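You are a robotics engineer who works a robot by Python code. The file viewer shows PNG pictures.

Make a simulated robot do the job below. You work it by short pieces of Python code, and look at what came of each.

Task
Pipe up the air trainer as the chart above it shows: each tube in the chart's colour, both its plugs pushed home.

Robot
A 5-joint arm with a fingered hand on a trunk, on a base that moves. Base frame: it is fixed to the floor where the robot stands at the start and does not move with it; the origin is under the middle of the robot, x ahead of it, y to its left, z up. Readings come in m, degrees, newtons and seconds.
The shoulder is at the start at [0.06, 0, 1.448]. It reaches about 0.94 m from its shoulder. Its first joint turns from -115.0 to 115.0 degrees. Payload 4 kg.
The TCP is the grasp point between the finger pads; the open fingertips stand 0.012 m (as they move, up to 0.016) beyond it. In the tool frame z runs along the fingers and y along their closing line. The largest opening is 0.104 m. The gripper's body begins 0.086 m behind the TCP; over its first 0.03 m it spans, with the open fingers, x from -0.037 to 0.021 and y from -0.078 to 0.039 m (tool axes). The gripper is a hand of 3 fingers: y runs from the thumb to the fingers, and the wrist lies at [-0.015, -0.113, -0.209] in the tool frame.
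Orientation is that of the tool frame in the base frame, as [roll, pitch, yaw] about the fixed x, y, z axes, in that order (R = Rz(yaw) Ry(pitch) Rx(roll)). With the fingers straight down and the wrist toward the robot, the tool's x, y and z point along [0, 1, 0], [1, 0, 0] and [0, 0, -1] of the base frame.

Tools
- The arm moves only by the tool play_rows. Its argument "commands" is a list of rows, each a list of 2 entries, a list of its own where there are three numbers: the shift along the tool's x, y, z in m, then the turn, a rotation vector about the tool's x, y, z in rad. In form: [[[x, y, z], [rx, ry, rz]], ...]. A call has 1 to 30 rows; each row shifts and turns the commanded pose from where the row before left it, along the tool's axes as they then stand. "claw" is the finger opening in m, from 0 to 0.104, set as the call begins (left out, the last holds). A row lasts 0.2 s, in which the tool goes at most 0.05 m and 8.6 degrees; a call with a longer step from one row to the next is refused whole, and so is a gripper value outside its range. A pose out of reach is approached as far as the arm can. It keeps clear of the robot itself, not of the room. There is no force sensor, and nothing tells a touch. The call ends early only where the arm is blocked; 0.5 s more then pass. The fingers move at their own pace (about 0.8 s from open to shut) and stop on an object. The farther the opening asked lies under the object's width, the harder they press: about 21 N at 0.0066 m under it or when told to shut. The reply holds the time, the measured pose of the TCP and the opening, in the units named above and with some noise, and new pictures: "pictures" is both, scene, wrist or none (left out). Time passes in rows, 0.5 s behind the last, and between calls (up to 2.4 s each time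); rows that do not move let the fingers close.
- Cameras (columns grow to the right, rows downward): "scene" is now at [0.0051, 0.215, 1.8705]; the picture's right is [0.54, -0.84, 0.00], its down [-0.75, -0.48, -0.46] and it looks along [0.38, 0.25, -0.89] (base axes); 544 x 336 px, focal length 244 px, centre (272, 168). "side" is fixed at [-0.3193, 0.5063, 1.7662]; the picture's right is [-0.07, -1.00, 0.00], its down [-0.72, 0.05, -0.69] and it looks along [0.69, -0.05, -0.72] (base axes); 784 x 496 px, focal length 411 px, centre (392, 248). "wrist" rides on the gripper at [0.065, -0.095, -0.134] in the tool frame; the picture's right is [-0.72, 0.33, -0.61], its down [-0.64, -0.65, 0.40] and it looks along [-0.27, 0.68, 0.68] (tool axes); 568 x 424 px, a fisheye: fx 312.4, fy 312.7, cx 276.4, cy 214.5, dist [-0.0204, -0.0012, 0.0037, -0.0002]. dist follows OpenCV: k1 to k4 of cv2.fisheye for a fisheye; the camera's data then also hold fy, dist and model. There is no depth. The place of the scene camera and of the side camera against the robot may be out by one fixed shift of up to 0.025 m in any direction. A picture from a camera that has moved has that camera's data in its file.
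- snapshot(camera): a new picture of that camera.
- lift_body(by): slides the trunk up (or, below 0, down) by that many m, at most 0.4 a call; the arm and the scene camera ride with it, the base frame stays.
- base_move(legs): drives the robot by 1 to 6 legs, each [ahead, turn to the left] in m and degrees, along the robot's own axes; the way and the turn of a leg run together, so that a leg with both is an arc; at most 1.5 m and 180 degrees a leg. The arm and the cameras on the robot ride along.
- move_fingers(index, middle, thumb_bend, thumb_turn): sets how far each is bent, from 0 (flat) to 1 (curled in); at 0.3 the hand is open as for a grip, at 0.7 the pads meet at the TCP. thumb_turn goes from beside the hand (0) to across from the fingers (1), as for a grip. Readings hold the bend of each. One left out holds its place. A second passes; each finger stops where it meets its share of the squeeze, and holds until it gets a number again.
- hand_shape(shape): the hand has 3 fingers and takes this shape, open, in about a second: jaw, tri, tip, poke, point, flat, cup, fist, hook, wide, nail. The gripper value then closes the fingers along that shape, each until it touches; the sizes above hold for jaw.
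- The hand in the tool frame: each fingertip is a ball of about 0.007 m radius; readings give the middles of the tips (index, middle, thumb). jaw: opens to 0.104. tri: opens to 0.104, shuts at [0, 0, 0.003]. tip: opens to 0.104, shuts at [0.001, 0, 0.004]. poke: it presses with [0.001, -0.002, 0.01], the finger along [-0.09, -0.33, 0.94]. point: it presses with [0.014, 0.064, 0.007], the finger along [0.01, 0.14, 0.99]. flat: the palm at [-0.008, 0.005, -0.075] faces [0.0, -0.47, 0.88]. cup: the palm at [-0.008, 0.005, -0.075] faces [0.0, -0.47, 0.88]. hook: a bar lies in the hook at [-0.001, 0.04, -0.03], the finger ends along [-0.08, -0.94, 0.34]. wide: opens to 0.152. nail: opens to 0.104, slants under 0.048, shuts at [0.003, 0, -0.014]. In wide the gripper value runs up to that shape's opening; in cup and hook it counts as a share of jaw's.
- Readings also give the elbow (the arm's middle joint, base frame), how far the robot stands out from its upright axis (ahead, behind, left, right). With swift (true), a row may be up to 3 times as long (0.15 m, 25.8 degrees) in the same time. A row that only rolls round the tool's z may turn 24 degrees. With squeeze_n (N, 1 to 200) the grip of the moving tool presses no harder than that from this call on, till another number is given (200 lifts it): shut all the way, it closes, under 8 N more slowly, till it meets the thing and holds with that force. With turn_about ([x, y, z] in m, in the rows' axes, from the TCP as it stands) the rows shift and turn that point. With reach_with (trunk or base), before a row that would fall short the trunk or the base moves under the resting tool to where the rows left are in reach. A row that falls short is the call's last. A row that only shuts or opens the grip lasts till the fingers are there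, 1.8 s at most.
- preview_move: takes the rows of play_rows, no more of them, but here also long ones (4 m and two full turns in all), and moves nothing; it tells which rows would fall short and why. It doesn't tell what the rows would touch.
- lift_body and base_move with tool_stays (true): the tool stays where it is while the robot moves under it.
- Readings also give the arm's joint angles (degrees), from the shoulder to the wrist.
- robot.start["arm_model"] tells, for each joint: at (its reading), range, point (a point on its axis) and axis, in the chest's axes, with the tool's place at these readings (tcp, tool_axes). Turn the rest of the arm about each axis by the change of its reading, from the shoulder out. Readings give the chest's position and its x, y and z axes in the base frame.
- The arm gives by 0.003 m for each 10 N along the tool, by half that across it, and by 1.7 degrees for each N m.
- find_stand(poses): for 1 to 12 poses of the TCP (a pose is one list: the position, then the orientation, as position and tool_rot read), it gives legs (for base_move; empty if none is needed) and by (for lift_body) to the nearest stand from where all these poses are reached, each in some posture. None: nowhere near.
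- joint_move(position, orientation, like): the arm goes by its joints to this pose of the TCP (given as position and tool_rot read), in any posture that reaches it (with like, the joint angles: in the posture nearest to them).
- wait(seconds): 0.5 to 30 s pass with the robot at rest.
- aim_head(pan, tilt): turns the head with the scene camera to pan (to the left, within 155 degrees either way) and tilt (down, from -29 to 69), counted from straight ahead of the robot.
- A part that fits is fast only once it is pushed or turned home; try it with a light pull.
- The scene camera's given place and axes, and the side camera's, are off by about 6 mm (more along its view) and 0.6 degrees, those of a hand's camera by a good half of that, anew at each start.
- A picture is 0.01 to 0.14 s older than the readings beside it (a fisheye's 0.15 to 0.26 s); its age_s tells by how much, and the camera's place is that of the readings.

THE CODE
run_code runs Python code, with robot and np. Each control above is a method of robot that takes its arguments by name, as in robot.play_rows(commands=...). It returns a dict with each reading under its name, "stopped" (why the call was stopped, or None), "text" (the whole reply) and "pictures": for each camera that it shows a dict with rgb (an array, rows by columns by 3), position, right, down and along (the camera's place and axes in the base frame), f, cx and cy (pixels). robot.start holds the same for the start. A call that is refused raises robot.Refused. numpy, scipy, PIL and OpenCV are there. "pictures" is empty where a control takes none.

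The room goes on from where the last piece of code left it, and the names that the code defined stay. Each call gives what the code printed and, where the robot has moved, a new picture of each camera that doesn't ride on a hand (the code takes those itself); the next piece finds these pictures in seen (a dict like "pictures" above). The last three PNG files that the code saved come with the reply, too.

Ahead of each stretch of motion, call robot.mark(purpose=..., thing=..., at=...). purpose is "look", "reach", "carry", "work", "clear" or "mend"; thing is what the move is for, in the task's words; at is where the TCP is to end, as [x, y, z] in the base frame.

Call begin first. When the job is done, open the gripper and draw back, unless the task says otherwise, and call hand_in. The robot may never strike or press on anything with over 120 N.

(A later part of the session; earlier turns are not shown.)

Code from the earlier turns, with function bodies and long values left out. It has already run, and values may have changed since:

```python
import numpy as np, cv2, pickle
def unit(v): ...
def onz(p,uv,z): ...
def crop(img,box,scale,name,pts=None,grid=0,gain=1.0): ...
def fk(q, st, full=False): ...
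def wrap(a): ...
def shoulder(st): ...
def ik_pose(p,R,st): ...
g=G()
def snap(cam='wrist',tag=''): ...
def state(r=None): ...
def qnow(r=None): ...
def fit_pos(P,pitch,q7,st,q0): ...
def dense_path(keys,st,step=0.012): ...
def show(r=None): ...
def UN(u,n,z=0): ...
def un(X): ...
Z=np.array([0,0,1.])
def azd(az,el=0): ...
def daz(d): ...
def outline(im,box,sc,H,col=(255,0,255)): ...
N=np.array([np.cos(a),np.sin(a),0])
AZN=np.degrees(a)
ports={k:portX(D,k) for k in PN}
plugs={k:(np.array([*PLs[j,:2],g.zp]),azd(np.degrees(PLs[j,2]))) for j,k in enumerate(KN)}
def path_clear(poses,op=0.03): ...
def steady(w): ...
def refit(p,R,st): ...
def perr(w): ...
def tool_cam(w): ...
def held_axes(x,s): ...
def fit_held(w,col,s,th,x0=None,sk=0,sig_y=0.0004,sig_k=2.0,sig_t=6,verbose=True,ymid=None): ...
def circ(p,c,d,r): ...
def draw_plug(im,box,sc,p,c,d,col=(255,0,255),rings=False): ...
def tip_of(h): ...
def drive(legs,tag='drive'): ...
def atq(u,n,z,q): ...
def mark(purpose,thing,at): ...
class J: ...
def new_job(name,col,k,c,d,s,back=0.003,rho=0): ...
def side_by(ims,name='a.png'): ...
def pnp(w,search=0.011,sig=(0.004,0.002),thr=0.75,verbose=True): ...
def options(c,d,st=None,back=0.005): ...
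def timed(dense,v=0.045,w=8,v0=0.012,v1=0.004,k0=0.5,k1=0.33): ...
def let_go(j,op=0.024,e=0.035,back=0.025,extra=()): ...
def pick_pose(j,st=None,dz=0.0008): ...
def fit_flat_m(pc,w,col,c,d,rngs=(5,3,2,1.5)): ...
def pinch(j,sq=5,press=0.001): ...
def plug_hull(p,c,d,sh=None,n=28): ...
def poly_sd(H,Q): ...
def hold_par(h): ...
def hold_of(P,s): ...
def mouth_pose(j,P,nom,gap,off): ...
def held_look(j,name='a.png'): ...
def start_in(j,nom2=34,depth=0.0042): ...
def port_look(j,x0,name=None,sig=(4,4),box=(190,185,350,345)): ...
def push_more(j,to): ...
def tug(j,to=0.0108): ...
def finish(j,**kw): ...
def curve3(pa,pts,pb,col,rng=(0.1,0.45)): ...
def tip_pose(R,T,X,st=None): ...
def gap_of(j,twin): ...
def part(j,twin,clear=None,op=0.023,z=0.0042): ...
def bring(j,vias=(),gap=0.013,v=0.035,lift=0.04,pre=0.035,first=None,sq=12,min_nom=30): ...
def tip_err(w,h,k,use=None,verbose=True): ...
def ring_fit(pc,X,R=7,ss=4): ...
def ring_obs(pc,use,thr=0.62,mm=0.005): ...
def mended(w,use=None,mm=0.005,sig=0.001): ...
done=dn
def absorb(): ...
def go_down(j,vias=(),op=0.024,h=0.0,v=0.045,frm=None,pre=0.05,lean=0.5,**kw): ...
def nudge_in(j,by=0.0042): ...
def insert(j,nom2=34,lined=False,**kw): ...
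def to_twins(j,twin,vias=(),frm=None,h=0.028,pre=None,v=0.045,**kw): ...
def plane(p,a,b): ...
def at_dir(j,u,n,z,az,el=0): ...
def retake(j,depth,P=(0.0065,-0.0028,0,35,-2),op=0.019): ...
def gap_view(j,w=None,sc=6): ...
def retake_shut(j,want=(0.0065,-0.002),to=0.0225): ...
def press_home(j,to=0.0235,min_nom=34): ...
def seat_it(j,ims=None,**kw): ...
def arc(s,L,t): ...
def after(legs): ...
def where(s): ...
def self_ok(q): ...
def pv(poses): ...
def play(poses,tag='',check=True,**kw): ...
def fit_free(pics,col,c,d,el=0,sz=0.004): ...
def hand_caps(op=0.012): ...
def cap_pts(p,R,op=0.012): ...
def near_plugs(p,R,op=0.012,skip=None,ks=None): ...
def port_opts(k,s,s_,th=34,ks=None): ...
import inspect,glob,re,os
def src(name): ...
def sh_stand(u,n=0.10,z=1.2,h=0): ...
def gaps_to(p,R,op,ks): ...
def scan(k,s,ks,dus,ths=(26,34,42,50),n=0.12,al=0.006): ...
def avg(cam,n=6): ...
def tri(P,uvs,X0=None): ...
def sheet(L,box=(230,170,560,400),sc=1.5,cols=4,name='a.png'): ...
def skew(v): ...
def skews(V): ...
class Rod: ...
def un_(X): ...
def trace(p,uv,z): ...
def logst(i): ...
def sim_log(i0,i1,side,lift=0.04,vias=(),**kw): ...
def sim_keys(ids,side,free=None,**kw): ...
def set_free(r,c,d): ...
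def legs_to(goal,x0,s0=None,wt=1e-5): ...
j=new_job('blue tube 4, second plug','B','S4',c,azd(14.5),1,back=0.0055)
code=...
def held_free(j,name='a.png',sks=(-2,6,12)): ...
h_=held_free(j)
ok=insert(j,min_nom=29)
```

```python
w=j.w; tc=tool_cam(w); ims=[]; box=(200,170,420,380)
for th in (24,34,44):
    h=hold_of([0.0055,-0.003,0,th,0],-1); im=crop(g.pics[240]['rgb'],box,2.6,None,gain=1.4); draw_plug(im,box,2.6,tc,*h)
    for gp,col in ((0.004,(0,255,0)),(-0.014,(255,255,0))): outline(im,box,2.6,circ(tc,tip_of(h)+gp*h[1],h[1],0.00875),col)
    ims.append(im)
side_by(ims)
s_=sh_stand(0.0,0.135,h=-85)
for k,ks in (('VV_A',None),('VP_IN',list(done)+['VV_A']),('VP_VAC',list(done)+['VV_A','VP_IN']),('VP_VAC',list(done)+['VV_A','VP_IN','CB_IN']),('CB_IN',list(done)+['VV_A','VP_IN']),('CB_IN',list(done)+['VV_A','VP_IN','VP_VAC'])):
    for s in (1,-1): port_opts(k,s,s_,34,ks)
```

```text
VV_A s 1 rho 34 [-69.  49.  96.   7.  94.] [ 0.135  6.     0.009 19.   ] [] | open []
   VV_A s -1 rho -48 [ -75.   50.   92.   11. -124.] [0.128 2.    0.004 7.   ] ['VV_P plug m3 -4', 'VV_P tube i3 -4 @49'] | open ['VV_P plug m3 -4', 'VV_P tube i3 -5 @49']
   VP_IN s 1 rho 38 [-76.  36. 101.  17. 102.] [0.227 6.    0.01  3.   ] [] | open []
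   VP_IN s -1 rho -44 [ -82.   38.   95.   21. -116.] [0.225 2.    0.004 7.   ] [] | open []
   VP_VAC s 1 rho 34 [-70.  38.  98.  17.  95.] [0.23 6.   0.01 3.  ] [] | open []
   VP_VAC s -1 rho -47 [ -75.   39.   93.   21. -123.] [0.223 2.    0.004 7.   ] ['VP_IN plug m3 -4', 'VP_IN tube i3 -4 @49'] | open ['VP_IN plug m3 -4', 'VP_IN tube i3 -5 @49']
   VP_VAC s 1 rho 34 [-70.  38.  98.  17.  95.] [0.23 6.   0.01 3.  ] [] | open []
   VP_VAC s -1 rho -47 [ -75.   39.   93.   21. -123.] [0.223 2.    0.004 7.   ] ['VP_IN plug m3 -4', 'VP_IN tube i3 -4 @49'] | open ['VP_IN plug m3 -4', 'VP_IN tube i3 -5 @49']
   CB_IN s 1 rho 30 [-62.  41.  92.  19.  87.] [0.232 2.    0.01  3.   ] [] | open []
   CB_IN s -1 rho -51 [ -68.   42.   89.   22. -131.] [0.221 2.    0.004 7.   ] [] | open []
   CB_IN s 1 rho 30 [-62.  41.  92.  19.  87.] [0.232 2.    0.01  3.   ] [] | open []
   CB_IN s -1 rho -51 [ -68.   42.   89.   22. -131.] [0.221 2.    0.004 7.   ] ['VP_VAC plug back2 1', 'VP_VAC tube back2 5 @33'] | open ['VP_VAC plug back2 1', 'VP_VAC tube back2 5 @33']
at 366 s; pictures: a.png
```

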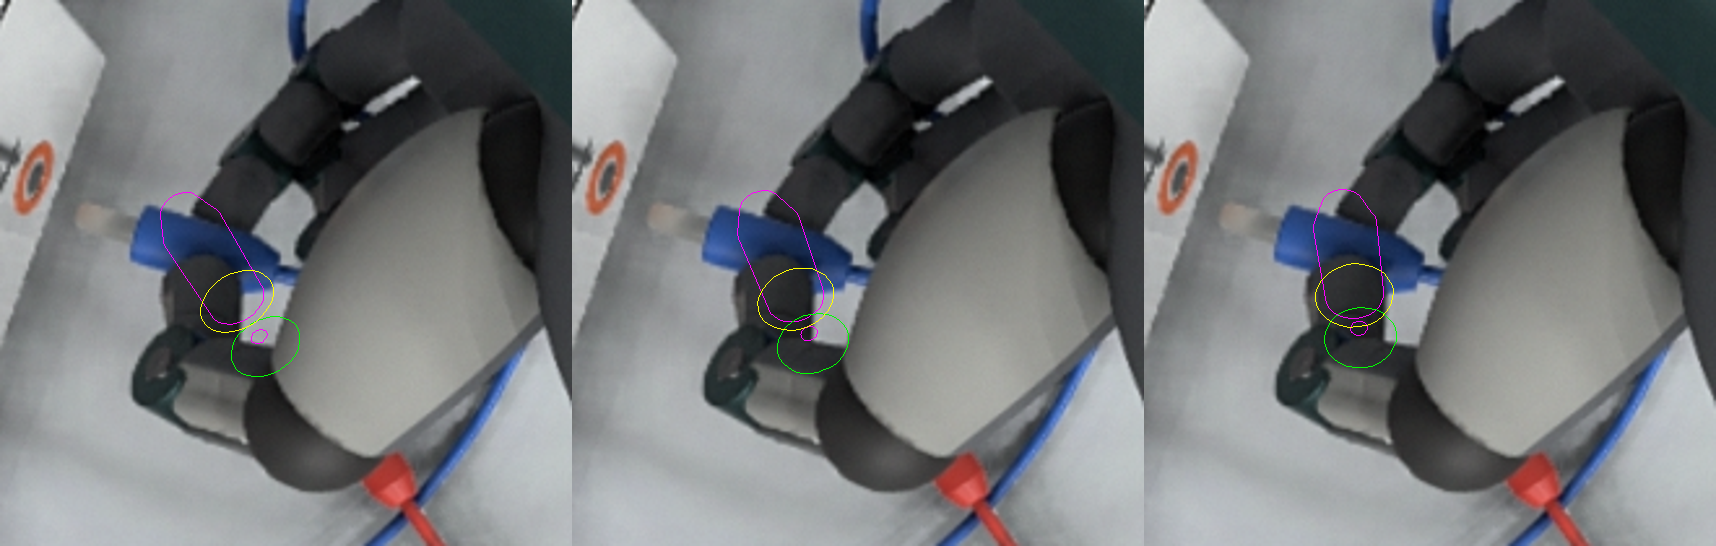

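```python
D=list(done)
scan('CV_A',1,D+['CR_A'],(-0.3,-0.15,0,0.15,0.3),ths=(30,36,44))
scan('CV_B',1,D+['CR_A','CR_B','CV_A'],(-0.3,-0.15,0,0.15,0.3,0.4),ths=(30,36,44))
scan('CR_A',-1,D,(-0.3,0,0.3),ths=(30,36,44))
scan('CR_B',-1,D+['CR_A','CV_A'],(-0.3,0,0.3),ths=(30,36,44))
scan('CB_IN',-1,D+['VP_IN','VV_A'],(-0.4,-0.2,0),ths=(30,36,44))
```

```text
CV_A s1 du -0.30 | 30: rho 28 q5 78 CV_P/t2 18 CR_A/back1@69 3 | 36: rho 26 q5 81 CV_P/t2 17 CR_A/back1@78 9 | 44: rho 26 q5 86 CV_P/t2 16 CR_A/back1@89 18
CV_A s1 du -0.15 | 30: rho 34 q5 92 CR_A/body 21 CR_A/back1@69 1 | 36: rho 34 q5 96 CV_P/t2 22 CR_A/back1@78 7 | 44: rho 36 q5 101 CV_P/t2 23 CR_A/body@90 13
CV_A s1 du 0.00 | 30: rho 40 q5 107 CR_A/body 15 CR_A/body@77 -6 | 36: rho 42 q5 111 CR_A/body 24 CR_A/body@90 -5 | 44: rho 45 q5 118 CV_P/t2 29 CR_A/body@90 1
CV_A s1 du 0.15 | 30: rho 46 q5 122 CR_A/body 11 CR_A/body@82 -17 | 36: rho 50 q5 128 CR_A/body 20 CR_A/body@90 -16 | 44: rho 55 q5 136 CR_A/body 31 CR_A/body@90 -10
CV_A s1 du 0.30 | 30: rho 53 q5 137 CR_A/body 9 CR_A/body@82 -27 | 36: rho 58 q5 143 CR_A/body 18 CR_A/body@90 -29 | 44: rho 65 q5 152 CR_A/body 31 CR_A/body@90 -16
CV_B s1 du -0.30 | 30: rho 28 q5 78 CR_A/body 5 CR_A/body@77 -35 | 36: rho 26 q5 81 CR_A/body 14 CR_A/body@90 -29 | 44: rho 26 q5 86 CV_A/t2 16 CR_A/body@90 -17
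CV_B s1 du -0.15 | 30: rho 34 q5 92 CR_A/body 6 CR_A/body@82 -32 | 36: rho 34 q5 96 CR_A/body 14 CR_A/body@90 -38 | 44: rho 36 q5 101 CV_A/t2 22 CR_A/body@90 -25
CV_B s1 du 0.00 | 30: rho 40 q5 107 CR_A/body 8 CR_A/body@82 -23 | 36: rho 42 q5 111 CR_A/body 16 CR_A/body@90 -25 | 44: rho 45 q5 118 CR_A/t3 21 CR_A/body@90 -20
CV_B s1 du 0.15 | 30: rho 46 q5 122 CR_A/body 13 CR_A/body@82 -13 | 36: rho 50 q5 128 CR_A/t3 16 CR_A/body@90 -12 | 44: rho 55 q5 136 CR_A/t3 21 CR_A/body@90 -8
CV_B s1 du 0.30 | 30: rho 53 q5 137 CR_A/t3 14 CR_A/body@82 -2 | 36: rho 58 q5 143 CR_A/t3 18 CR_A/body@90 0 | 44: rho 65 q5 152 CR_A/t3 23 CR_A/body@90 7
CV_B s1 du 0.40 | 30: rho 57 q5 145 CR_A/t3 16 CR_A/body@82 5 | 36: rho 63 q5 151 CR_A/t3 20 CR_A/body@90 9 | 44: rho 72 q5 161 CR_A/t3 27 CR_A/body@90 17
CR_A s-1 du -0.30 | 30: rho -52 q5 -134 CV_P/i3 80 CV_P/i3@31 85 | 36: rho -56 q5 -140 CV_P/i3 80 CV_P/i3@37 84 | 44: rho -63 q5 -148 CV_P/i3 79 CV_P/i3@58 81
CR_A s-1 du 0.00 | 30: rho -40 q5 -106 CV_P/i3 85 CV_P/i3@31 89 | 36: rho -41 q5 -110 CV_P/i3 84 CV_P/i3@31 88 | 44: rho -44 q5 -116 CV_P/i3 82 CV_P/i3@31 87
CR_A s-1 du 0.30 | 30: rho -28 q5 -79 CV_P/i3 91 CV_P/i3@31 96 | 36: rho -27 q5 -82 CV_P/i3 91 CV_P/i3@31 96 | 44: rho -26 q5 -86 CV_P/i3 91 CV_P/i3@31 96
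CR_B s-1 du -0.30 | 30: rho -52 q5 -134 CV_P/i2 67 CV_P/i2@31 72 | 36: rho -56 q5 -140 CV_P/i3 64 CV_P/i3@31 68 | 44: rho -63 q5 -148 CV_P/i3 57 CV_P/i3@31 61
CR_B s-1 du 0.00 | 30: rho -40 q5 -106 CV_P/i2 73 CV_P/i2@31 78 | 36: rho -41 q5 -110 CV_P/i2 72 CV_P/i2@31 77 | 44: rho -44 q5 -116 CV_P/i2 70 CV_P/i2@31 75
CR_B s-1 du 0.30 | 30: rho -28 q5 -79 CR_A/t2 70 CR_A/t2@31 75 | 36: rho -27 q5 -82 CR_A/t2 69 CR_A/t2@31 73 | 44: rho -26 q5 -86 CR_A/t2 67 CR_A/t2@31 72
CB_IN s-1 du -0.40 | 30: rho -56 q5 -142 VP_IN/back2 62 VP_IN/back2@31 67 | 36: rho -61 q5 -148 VV_A/i3 61 VP_IN/back2@45 65 | 44: rho -69 q5 -158 VV_A/i3 60 VP_IN/back2@68 63
CB_IN s-1 du -0.20 | 30: rho -48 q5 -125 VV_A/i3 66 VV_A/i3@31 71 | 36: rho -51 q5 -130 VV_A/i3 64 VV_A/i3@31 69 | 44: rho -57 q5 -138 VV_A/i3 62 VV_A/i3@31 67
CB_IN s-1 du 0.00 | 30: rho -40 q5 -106 VV_A/i3 71 VV_A/i3@31 75 | 36: rho -41 q5 -110 VV_A/i3 69 VV_A/i3@31 74 | 44: rho -44 q5 -116 VV_A/i3 67 VV_A/i3@31 71
at 366 s; pictures: none, as the robot has not moved
```

```python
pc=mended(g.pics[240]); 
A=fit_free([pc],'G',*plugs['G2a'],sz=0.0002); B=fit_free([pc],'G',*plugs['G2b'],sz=0.0002)
for u in (0.05,0.10,0.15):
    s_=sh_stand(u,0.135,h=-45); print(u,where(s_))
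    for nm,P in (('G2b',plugs['G2b']),('Y2b',plugs['Y2b']),('free -85',(UN(0.39,0.56,g.zp),azd(-85))),('free -65',(UN(0.39,0.60,g.zp),azd(-65)))): print(' ',nm,end=''); options(*P,s_)
    port_opts('VV_A',1,s_); port_opts('VP_IN',-1,s_); port_opts('SV_B',1,s_,42)
legs=legs_to(sh_stand(0.09,0.135,h=-45),[[0.12,-30],[0.08,70]])
```

```text
free fit [0.1712 0.568  0.7868] az 33.6 el 16.5 [66] rms 0.39 sd [0.1 0.3 0.2 0.6 0.8]
free fit [0.1987 0.5976 0.7868] az 39.1 el 16.6 [67] rms 0.32 sd [0.1 0.3 0.2 0.6 0.8]
0.05 base [0.008 0.093] heading -45 shoulder [0.05  0.135]
  G2b  s 1 tilt 35.6 [-24.  68. 120. -57.  50.] [0.005 7.    0.14  2.   ]
  Y2b  s 1 tilt 10.0 [-40.  63. 138. -59.  16.] [0.007 3.    0.221 4.   ]
  free -85  s -1 tilt 42.6 [ -8.  67. 111. -52. -57.] [0.005 3.    0.146 4.   ]
  free -65   VV_A s 1 rho 36 [-33.  48.  98.   7.  99.] [ 0.133  6.     0.008 19.   ] [] | open []
   VP_IN s -1 rho -42 [ -46.   38.   95.   21. -111.] [0.226 2.    0.004 7.   ] [] | open []
   SV_B s 1 rho 67 [-76.  58.  85.  -1. 156.] [0.111 6.    0.011 3.   ] ['SV_P plug back1 5', 'SV_P tube back2 -19 @80'] | open ['SV_P plug back1 5', 'SV_P tube back2 -19 @80']
0.1 base [0.058 0.093] heading -45 shoulder [0.1   0.135]
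  G2b  s 1 tilt 45.3 [-29.  72. 121. -70.  59.] [0.001 7.    0.141 2.   ]
  Y2b  s 1 tilt 16.5 [-47.  65. 138. -63.  26.] [0.007 3.    0.222 4.   ]
  free -85  s -1 tilt 35.8 [-12.  65. 115. -50. -50.] [0.005 3.    0.146 4.   ]
  free -65   VV_A s 1 rho 39 [-38.  47. 100.   6. 104.] [ 0.131  6.     0.008 19.   ] [] | open []
   VP_IN s -1 rho -39 [ -51.   38.   94.   21. -106.] [0.227 2.    0.004 7.   ] [] | open []
   SV_B s 1 rho 71 [-79.  61.  78.   0. 160.] [0.11  6.    0.011 3.   ] ['SV_P plug back1 6', 'SV_P tube back2 -17 @80'] | open ['SV_P plug back1 6', 'SV_P tube back2 -17 @80']
0.15 base [0.108 0.093] heading -45 shoulder [0.15  0.135]
  G2b  s 1 tilt 61.6 [-35.  82. 119. -88.  72.] [-0.005  7.     0.142  2.   ]
  Y2b  s 1 tilt 23.9 [-55.  67. 137. -67.  36.] [0.006 3.    0.223 4.   ]
  free -85  s -1 tilt 29.6 [-17.  63. 119. -48. -43.] [0.006 3.    0.147 4.   ]
  free -65  s -1 tilt 62.8 [-20.  75. 114. -78. -73.] [-0.016 19.     0.12   4.   ]
   VV_A s 1 rho 41 [-43.  47. 101.   6. 110.] [ 0.13   6.     0.008 19.   ] [] | open []
   VP_IN s -1 rho -37 [ -55.   39.   93.   22. -101.] [0.229 2.    0.004 7.   ] [] | open []
   SV_B s 1 rho 74 [-82.  65.  70.   2. 164.] [0.108 4.    0.011 3.   ] ['SV_P plug back1 8', 'SV_P tube back2 -18 @84'] | open ['SV_P plug back1 8', 'SV_P tube back2 -18 @84']
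[[0.343, -6.1], [-0.12, 47.7]] base [0.048 0.093] heading -45 shoulder [0.09  0.135]
   [(-0.1, 0.14, -88.0), (-0.01, 0.14, -90.0), (0.07, 0.14, -91.0), (0.16, 0.13, -93.0), (0.13, 0.13, -81.0), (0.1, 0.12, -69.0), (0.07, 0.11, -57.0), (0.05, 0.09, -45.0)]
at 366 s; pictures: none, as the robot has not moved
```

```python
st=state(); legs=[[0.14,0]]; s1=after(legs); print(where(s1))
jn=new_job('green tube 1, first plug','G','VV_A',*plugs['G2b'],1,back=0.0055); p,R,q=pick_pose(jn,s1); print(np.round(q),jn.th)
hold=atq(0.035,0.575,0.95,q); mid=atq(0.005,0.66,0.91,0.65*np.array(qnow())+0.35*q)
w=let_go(j,extra=[mid,hold])
mark('reach',jn.name,p); r=drive(legs); show()
w=steady(snap()); print(perr(w)); pc=mended(w,mm=0.014,sig=0.006); print(pc['seen'],np.round(1e3*un(pc['shift']),1))
im=crop(w['rgb'],(0,0,568,424),2,None,gain=1.3)
for k in('G2a','G2b'): draw_plug(im,(0,0,568,424),2,pc,*plugs[k])
im.save('a.png'); crop(j.w['rgb'],(0,0,568,424),1.6,None,gain=1.3).save('b.png')
```

```text
base [-0.046  0.141] heading -87 shoulder [0.014 0.144]
[-61.  66. 119. -51.  43.] 29.698339736592086
let go 13 min clearance table 0.033 panel 0.010
base [-0.0488  0.141 ] -86.61098002246021 shoulder [0.0111 0.1445 1.199 ] tcp [0.1728 0.5847 0.9506]
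t 370.4 tcp unz [0.1728 0.5837 0.9507] err mm (u,n,z) [ 0.  -1.   0.1] rot err [-0.12 -0.04 -0.01] w 0.0253 q [-62.3  31.9 138.2 -36.1  43.7] chest [  0.09    0.119 -52.815   1.199]
pic 247 off cmd mm [-1.3  0.2  0.4] deg [-0.   -0.07  0.02]
['VP_VAC 0.99', 'CB_IN 0.99', 'VV_A 0.98', 'res 0.2'] [-1.2 -0.   0.8]
at 370 s; pictures: scene, side, a.png, b.png
```

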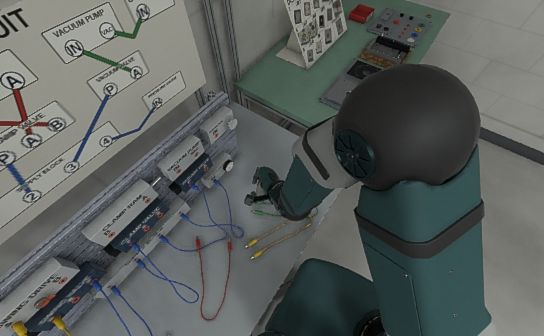

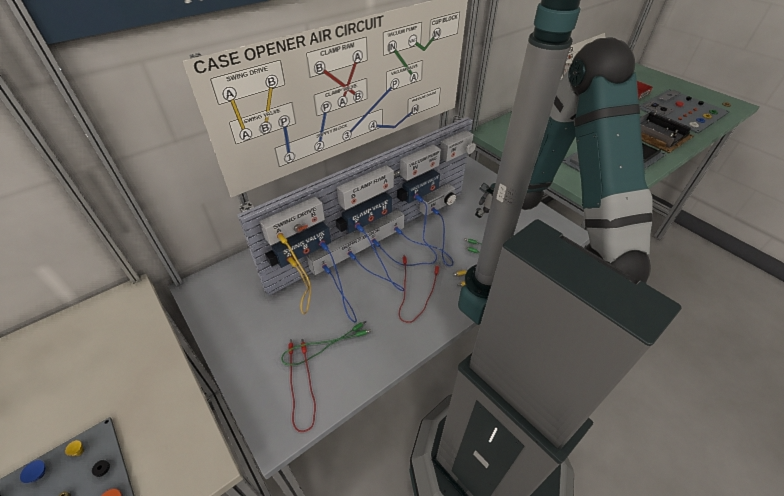

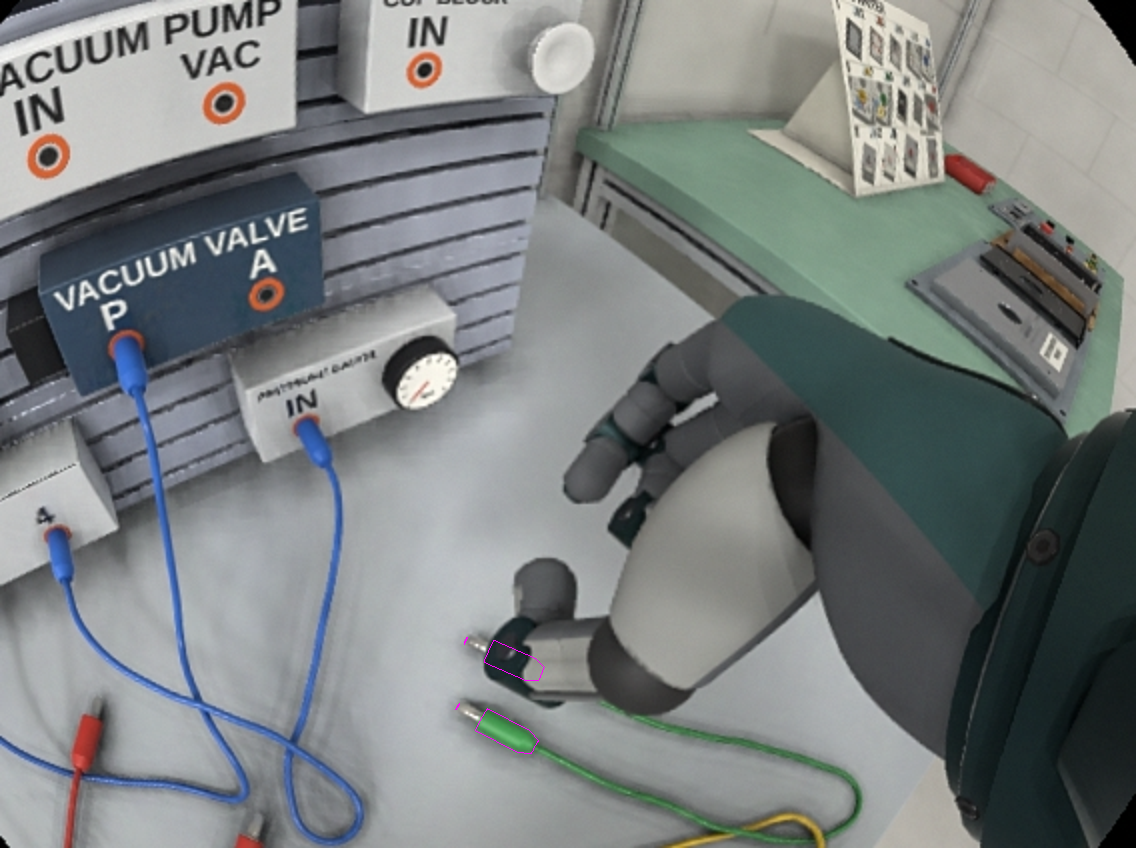

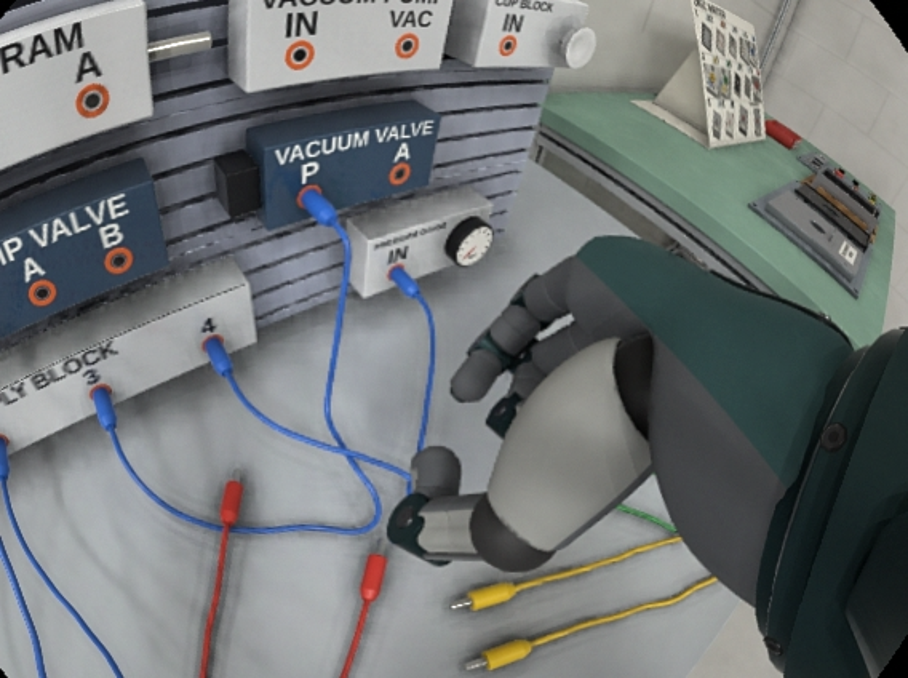

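```python
g.sh=0.7*pc['shift']; print(absorb()); pc=mended(w)
A=fit_flat_m(pc,w,'G',*plugs['G2a']); print(un(A[0]),daz(A[1]),len(A[2]),A[3]); dl=A[0]-plugs['G2a'][0]; print(1e3*un(dl))
twin=(A[0],A[1]); j=new_job('green tube 1, first plug','G','VV_A',plugs['G2b'][0]+dl,plugs['G2b'][1],1,back=0.0055)
w=to_twins(j,twin)
```

```text
world shifted by mm [0.8 0.  0. ] total [ 1.4 -1.9  0. ]
[-0.0008 -0.      0.    ]
[0.1695 0.5727 0.7868] 25.468324645258352 79 0.18409689899385503
[-0.3754  0.6367  0.    ]
tilt 29.3 q [-57.  58. 121. -45.  40.] twin at 38.4 mm, along -11.8, by the thumb
8 min clearance table 0.048 panel 0.124
pic 248 off cmd mm [-0.9  0.4  0.9] deg [-0.04  0.2  -0.05] ['res 0.0'] [-0.1 -0.   0.7]
twin [0.1705 0.5718 0.7868] az 24.4 n 26 rms 0.22 moved [ 1.  -0.9  0. ]
at 373 s; pictures: scene, side, a.png
```

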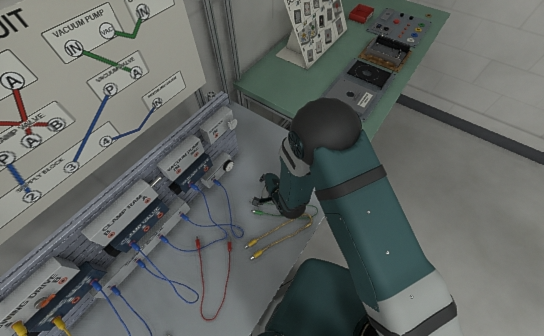

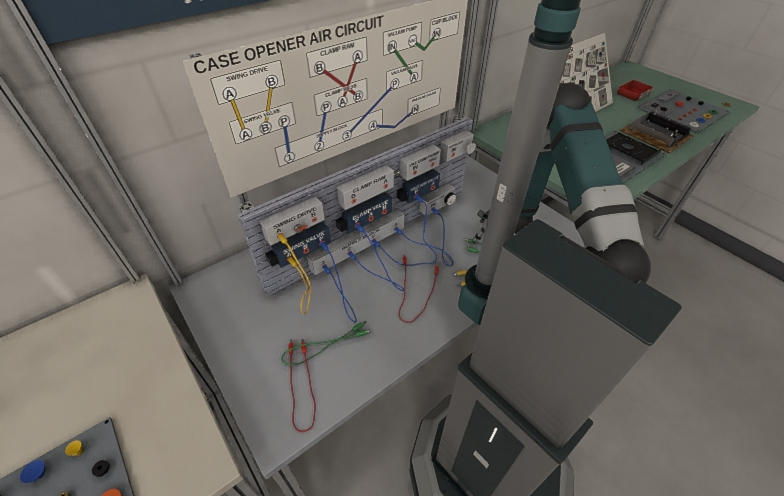

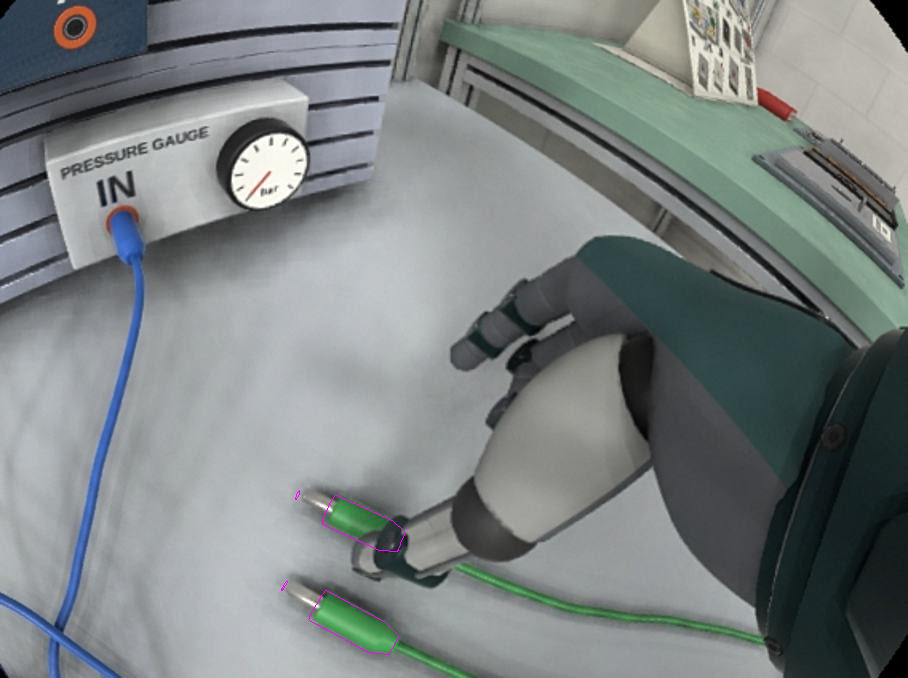

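```python
pc=mended(j.w); B=fit_flat_m(pc,j.w,'G',j.c,j.d); print(un(B[0]),daz(B[1]),len(B[2]),B[3],1e3*un(B[0]-j.c))
A=fit_flat_m(pc,j.w,'G',*twin); twin=(A[0],A[1])
if B[3]<0.35 and np.linalg.norm(B[0]-j.c)<0.003: j.c=B[0]; j.d=unit(j.d+B[1])
w=part(j,twin)
```

```text
[0.1979 0.6012 0.7868] 29.164978561649782 71 0.21217896249358176 [ 1.5351 -1.3013  0.    ]
part 6
6
pic 249 off cmd mm [-0.9 -0.3  0.9] deg [0.02 0.11 0.08]
ports ['res 0.0'] true-read mm [-0.1 -0.   0.7]
plug [0.1977 0.6016 0.7868] az 29.1 n 133 rms 0.32 moved [-0.2  0.4  0. ]
in tool: along 5.7 up -2.4 y 1.0 tilt 30.2 skew 0.9
at 378 s; pictures: scene, side, a.png
```

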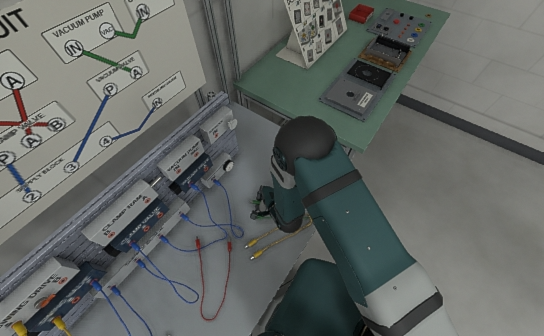

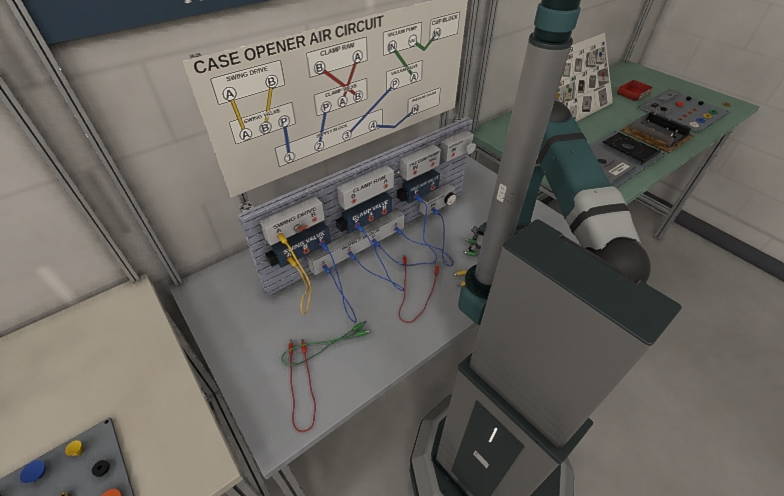

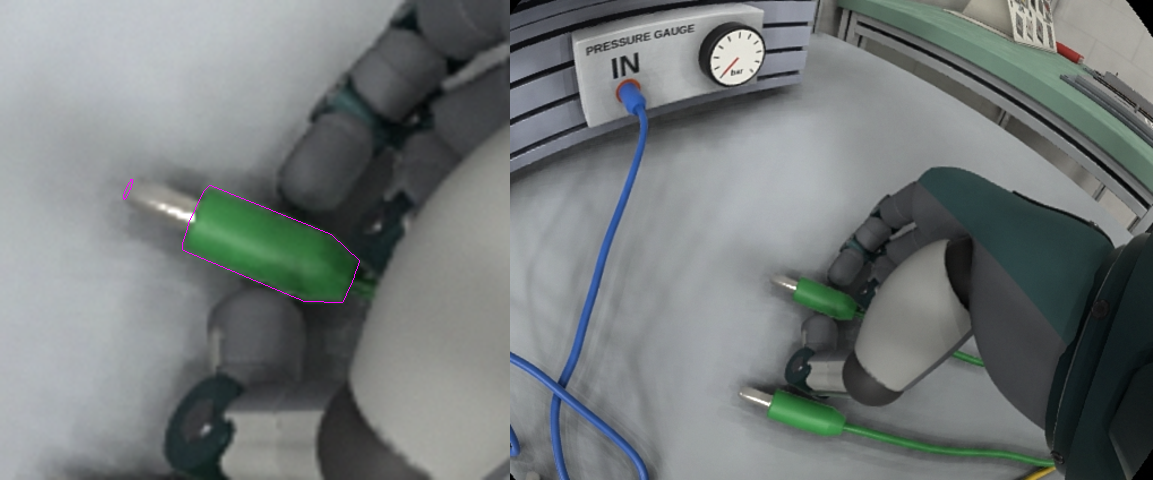

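```python
pinch(j); st=state(); q0=ik_pose(*g.cmd,st)[0]; print(np.round(q0),q0[1:4].sum())
def pr(u,n,z,pitch,roll,st=None):
    st=state() if st is None else st; return fk(fit_pos(UN(u,n,z),pitch,roll,st,np.array([wrap(st[2]-AZN-daz(UN(u,n)-shoulder(st)*[1,1,0])),45,105,pitch-150,roll])),st)
def say_keys(keys,h=None,st=None):
    st=state() if st is None else st
    for p,R in keys:
        q=ik_pose(p,R,st)[0]; s_='   %s q %s'%(np.round(un(p),3),np.round(q))
        if h is not None: d=R@h[1]; s_+=' az %.0f el %.0f'%(daz(d),np.degrees(np.arcsin(d[2])))
        print(s_)
open('lib51.py','w').write(inspect.cleandoc('''
def pr(u,n,z,pitch,roll,st=None):
    st=state() if st is None else st; return fk(fit_pos(UN(u,n,z),pitch,roll,st,np.array([wrap(st[2]-AZN-daz(UN(u,n)-shoulder(st)*[1,1,0])),45,105,pitch-150,roll])),st)
'''))
keys=[g.cmd,refit(g.cmd[0]+Z*0.05,g.cmd[1],st),pr(0.28,0.53,0.95,132,45),pr(0.36,0.48,1.08,128,50),pr(0.41,0.50,1.17,124,55)]
say_keys(keys,j.h); poses=timed(dense_path(keys,st,0.005),v=0.035,v0=0.007,v1=0.015); print(len(poses),pv(poses))
```

```text
eased 0.0 mm, closed to 0.0112
[-60.  66. 119. -51.  44.] 133.68008394344844
   [0.198 0.601 0.774] q [-60.  66. 119. -51.  44.] az 30 el 3
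   [0.198 0.601 0.824] q [-60.  57. 125. -48.  44.] az 30 el 3
   [0.28 0.53 0.95] q [-47.  33. 139. -40.  45.] az 16 el 5
   [0.36 0.48 1.08] q [-36.  11. 140. -23.  50.] az 2 el 10
   [0.41 0.5  1.17] q [-34.   5. 130. -11.  55.] az -3 el 16
17 []
at 379 s; pictures: scene, side
```

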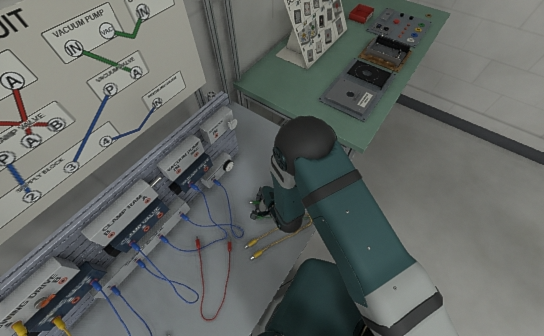

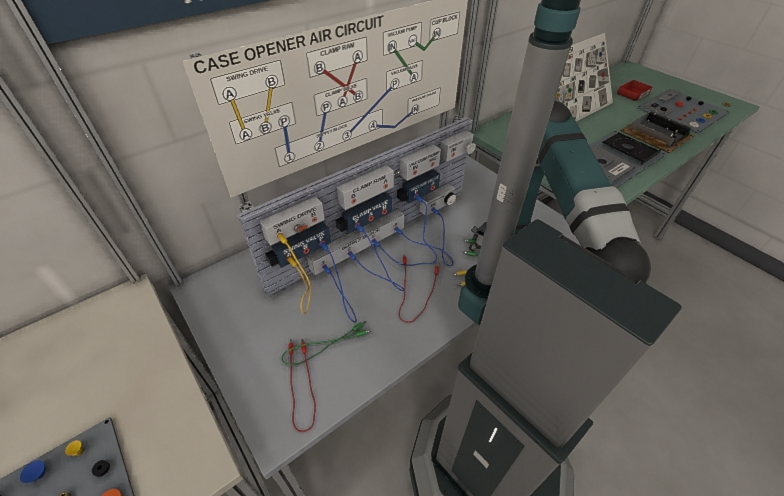

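```python
mark('carry',j.name+' to '+j.k,ports[j.k]-0.03*N)
play(poses+[poses[-1]],'lift green',claw=0.0,squeeze_n=21,pictures='none'); show()
code='''
def look3(bs=(400,170,600,320),bc=(200,130,400,280),sc=4):
    qs=snap('side'); qc=snap('scene'); w=steady(snap())
    side_by([crop(qs['rgb'],bs,800/(bs[2]-bs[0]),None,gain=1.35,grid=20).resize((800,600)),crop(qc['rgb'],bc,800/(bc[2]-bc[0]),None,gain=1.35,grid=20).resize((800,600))]); crop(w['rgb'],(0,0,568,424),1.6,None,gain=1.3).save('b.png'); return qs,qc,w
'''
open('lib52.py','w').write(code); exec(code)
qs,qc,w=look3()
```

```text
t 382.5 tcp unz [0.4073 0.5005 1.171 ] err mm (u,n,z) [-2.7  0.5  1. ] rot err [-0.18 -0.02  0.27] w 0.0054 q [-34.6   4.7 130.8 -11.6  54.9] chest [  0.0903   0.1186 -52.815    1.199 ]
at 383 s; pictures: scene, side, a.png, b.png
```

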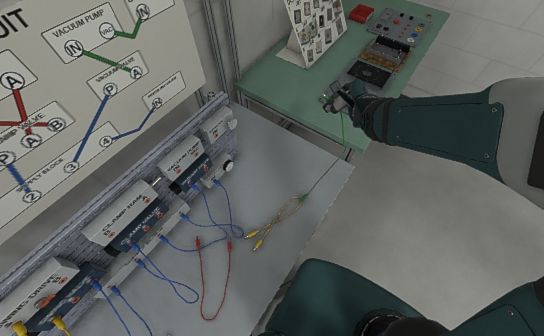

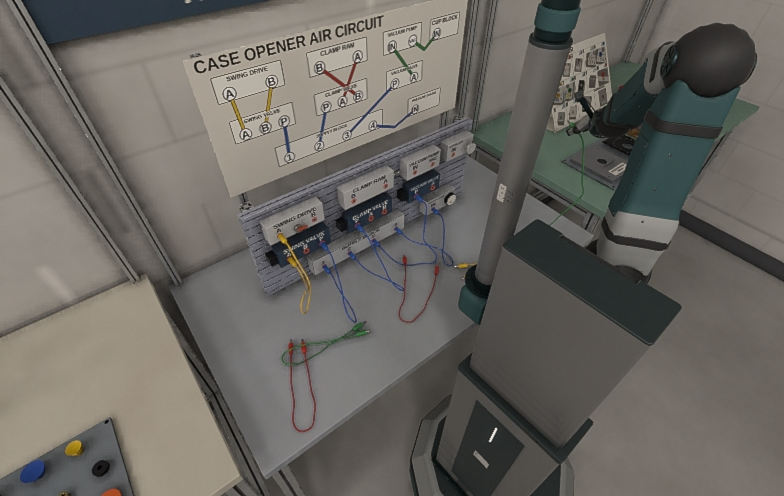

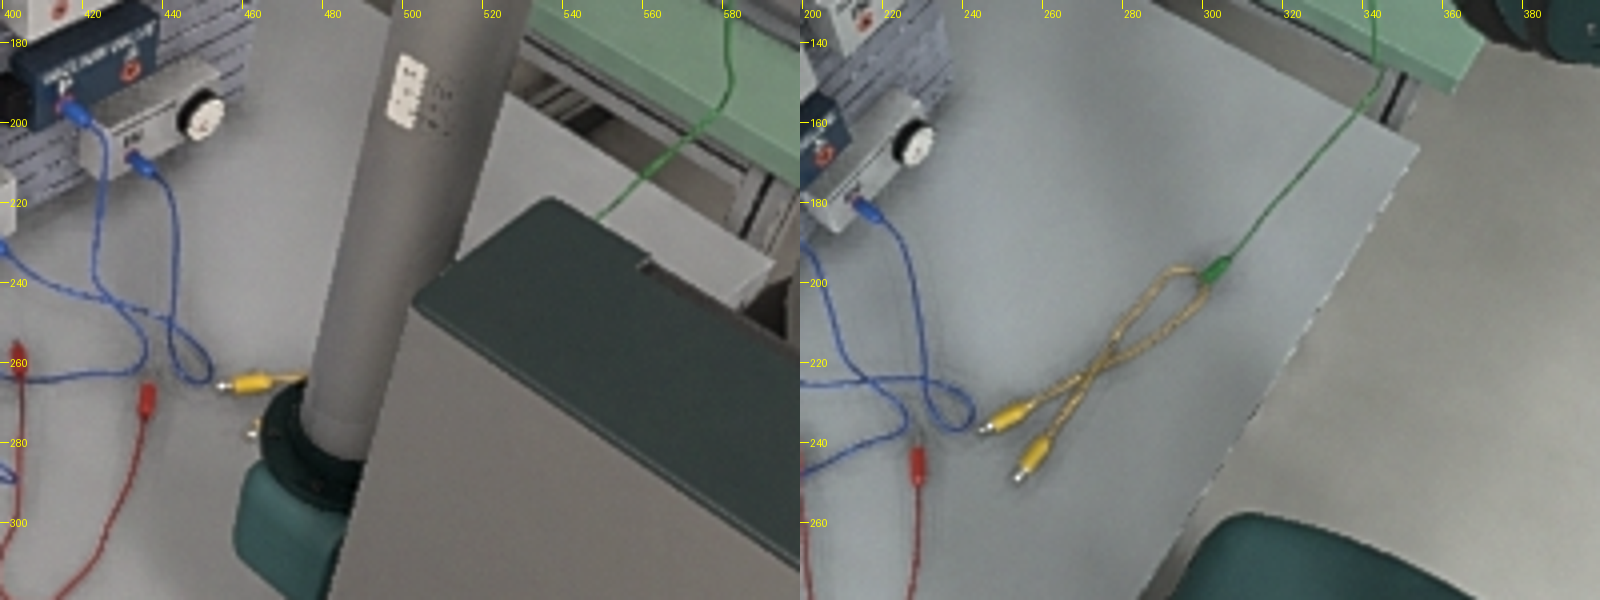

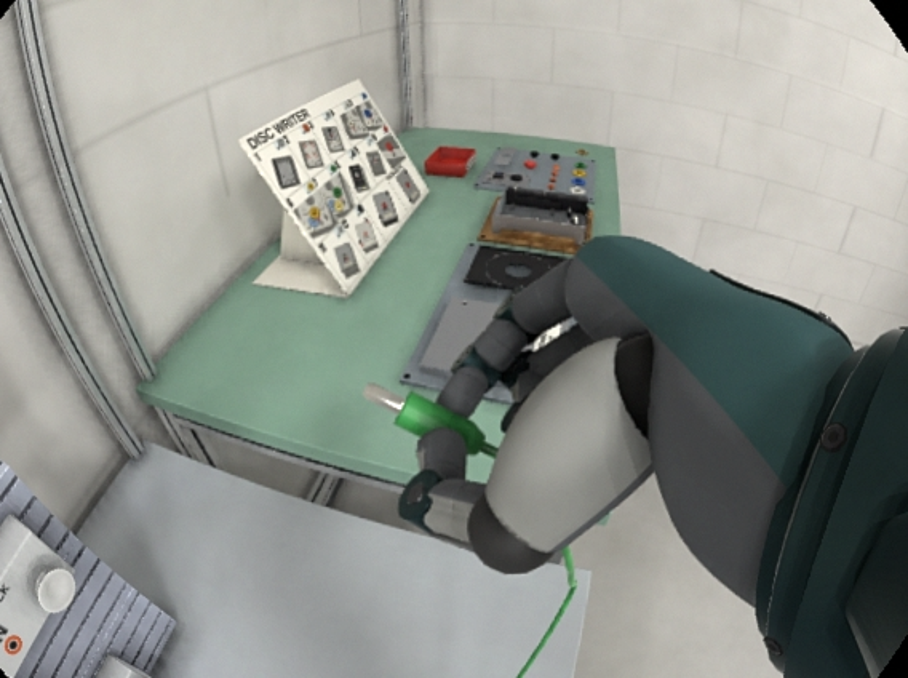

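```python
h0=j.h; j.h=hold_of([0.005,-0.003,0,15,-2],1); h_=held_free(j,sks=(-2,3)); 
Qc,_=pnp(qc,search=0.02,sig=(0.012,0.01),thr=0.5); print(un(onz(Qc,np.array([299.5,200]),g.zp)),un(onz(Qc,np.array([303,196.5]),g.zp+0.015)))
print(src('nudge_in')[1]); print(src('fit_inport')[1])
```

```text
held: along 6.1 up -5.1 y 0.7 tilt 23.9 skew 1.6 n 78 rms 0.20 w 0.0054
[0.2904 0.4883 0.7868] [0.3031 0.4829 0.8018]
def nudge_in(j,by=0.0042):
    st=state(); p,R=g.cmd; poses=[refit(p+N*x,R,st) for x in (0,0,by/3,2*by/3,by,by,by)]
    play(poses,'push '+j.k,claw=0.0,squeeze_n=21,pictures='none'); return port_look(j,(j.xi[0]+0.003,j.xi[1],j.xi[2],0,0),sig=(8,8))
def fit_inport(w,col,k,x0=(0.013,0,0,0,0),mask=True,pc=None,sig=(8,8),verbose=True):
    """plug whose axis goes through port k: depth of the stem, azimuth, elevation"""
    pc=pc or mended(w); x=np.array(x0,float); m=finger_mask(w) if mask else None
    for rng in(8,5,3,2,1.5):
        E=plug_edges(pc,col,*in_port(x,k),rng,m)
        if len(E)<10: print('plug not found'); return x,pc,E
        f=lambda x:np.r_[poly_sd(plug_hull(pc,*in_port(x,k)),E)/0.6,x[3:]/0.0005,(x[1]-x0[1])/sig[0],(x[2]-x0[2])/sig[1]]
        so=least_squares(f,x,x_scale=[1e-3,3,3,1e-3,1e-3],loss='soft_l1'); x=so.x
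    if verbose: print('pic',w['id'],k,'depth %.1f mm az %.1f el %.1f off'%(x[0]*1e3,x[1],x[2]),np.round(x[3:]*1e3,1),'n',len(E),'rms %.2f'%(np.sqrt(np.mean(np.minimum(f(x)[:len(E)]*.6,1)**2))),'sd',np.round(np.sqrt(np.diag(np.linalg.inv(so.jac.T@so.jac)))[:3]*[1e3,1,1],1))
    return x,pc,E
at 383 s; pictures: a.png
```

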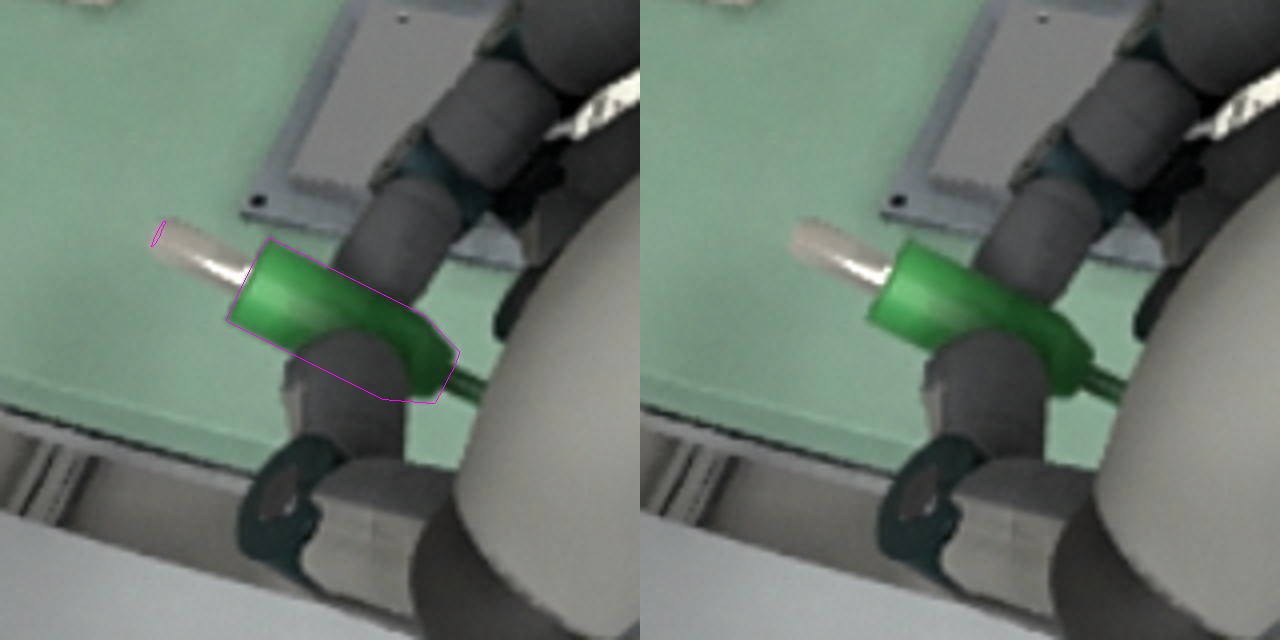

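```python
code='''
def bring2(j,keys,gap=0.013,v=0.035,pre=0.035,sq=21,min_nom=28,go=True):
    st=state(); P=hold_par(j.h); off=getattr(g,'off',np.zeros(3)); goal=mouth_pose(j,P,max(P[3],min_nom),gap,off); K=[g.cmd]+list(keys)+[mouth_pose(j,P,max(P[3],min_nom),gap+pre,off),goal]
    poses=timed(dense_path(K,st,0.005),v=v,v0=0.01,v1=0.004); print(len(poses),path_clear(poses,0.012))
    if not go: say_keys(K,j.h); print(pv(poses)); return poses
    mark('carry',j.name+' to '+j.k,goal[0]); play(poses+[poses[-1]]*2,'before '+j.k,claw=0.0,squeeze_n=sq,pictures='none'); show(); return held_look(j)
'''
open('lib53.py','w').write(code); exec(code); j.h=h_
K=[pr(0.45,0.56,1.235,120,58),pr(0.49,0.66,1.235,120,62),pr(0.40,0.675,1.165,126,68),pr(0.25,0.645,1.04,140,85)]
poses=bring2(j,K,go=False); print(g.off)
```

```text
25 min clearance table 0.134 panel 0.026
   [0.41 0.5  1.17] q [-34.   5. 130. -11.  55.] az -4 el 19
   [0.45  0.56  1.235] q [-36.   9. 116.  -5.  58.] az -3 el 24
   [0.49  0.66  1.235] q [-41.  24.  95.   1.  62.] az -2 el 26
   [0.4   0.675 1.165] q [-47.  23. 106.  -3.  68.] az -2 el 25
   [0.25  0.645 1.04 ] q [-57.  24. 124.  -8.  85.] az -11 el 18
   [0.145 0.686 0.923] q [-69.  41. 111.   3.  87.] az -2 el 3
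   [0.145 0.721 0.923] q [-70.  45. 104.   7.  88.] az -2 el 3
[]
[ 0.0015  0.     -0.0015]
at 383 s; pictures: scene, side
```

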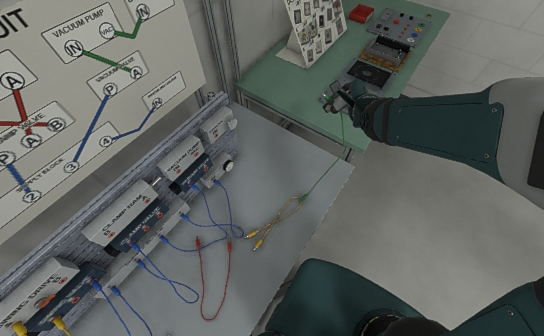

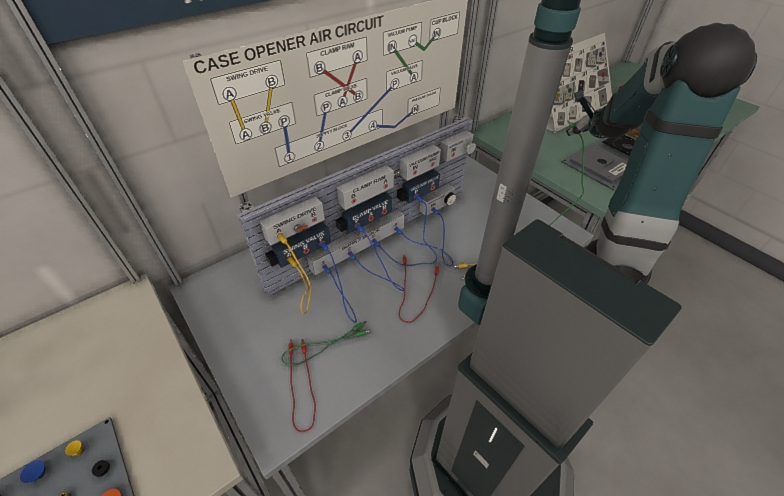

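```python
w=bring2(j,K)
```

```text
25 min clearance table 0.134 panel 0.026
t 388.8 tcp unz [0.1444 0.7209 0.9223] err mm (u,n,z) [-1.  -0.5 -0.7] rot err [ 0.13 -0.39  0.21] w 0.0045 q [-70.2  44.6 104.1   6.8  88.3] chest [  0.0903   0.1188 -52.815    1.199 ]
held: along 6.2 up -5.3 y -0.2 tilt 15.3 skew 0.7 n 93 rms 0.21 w 0.0045
   pic 254 tip-port mm [  1.1 -12.2   4.6] cmd [  2.9 -12.8   3.1] az -6.0 el 11.6 ['VP_VAC 0.99', 'VV_A 0.98', 'res 0.1'] true-read [-0.1  0.3  1.2]
at 389 s; pictures: scene, side, a.png
```

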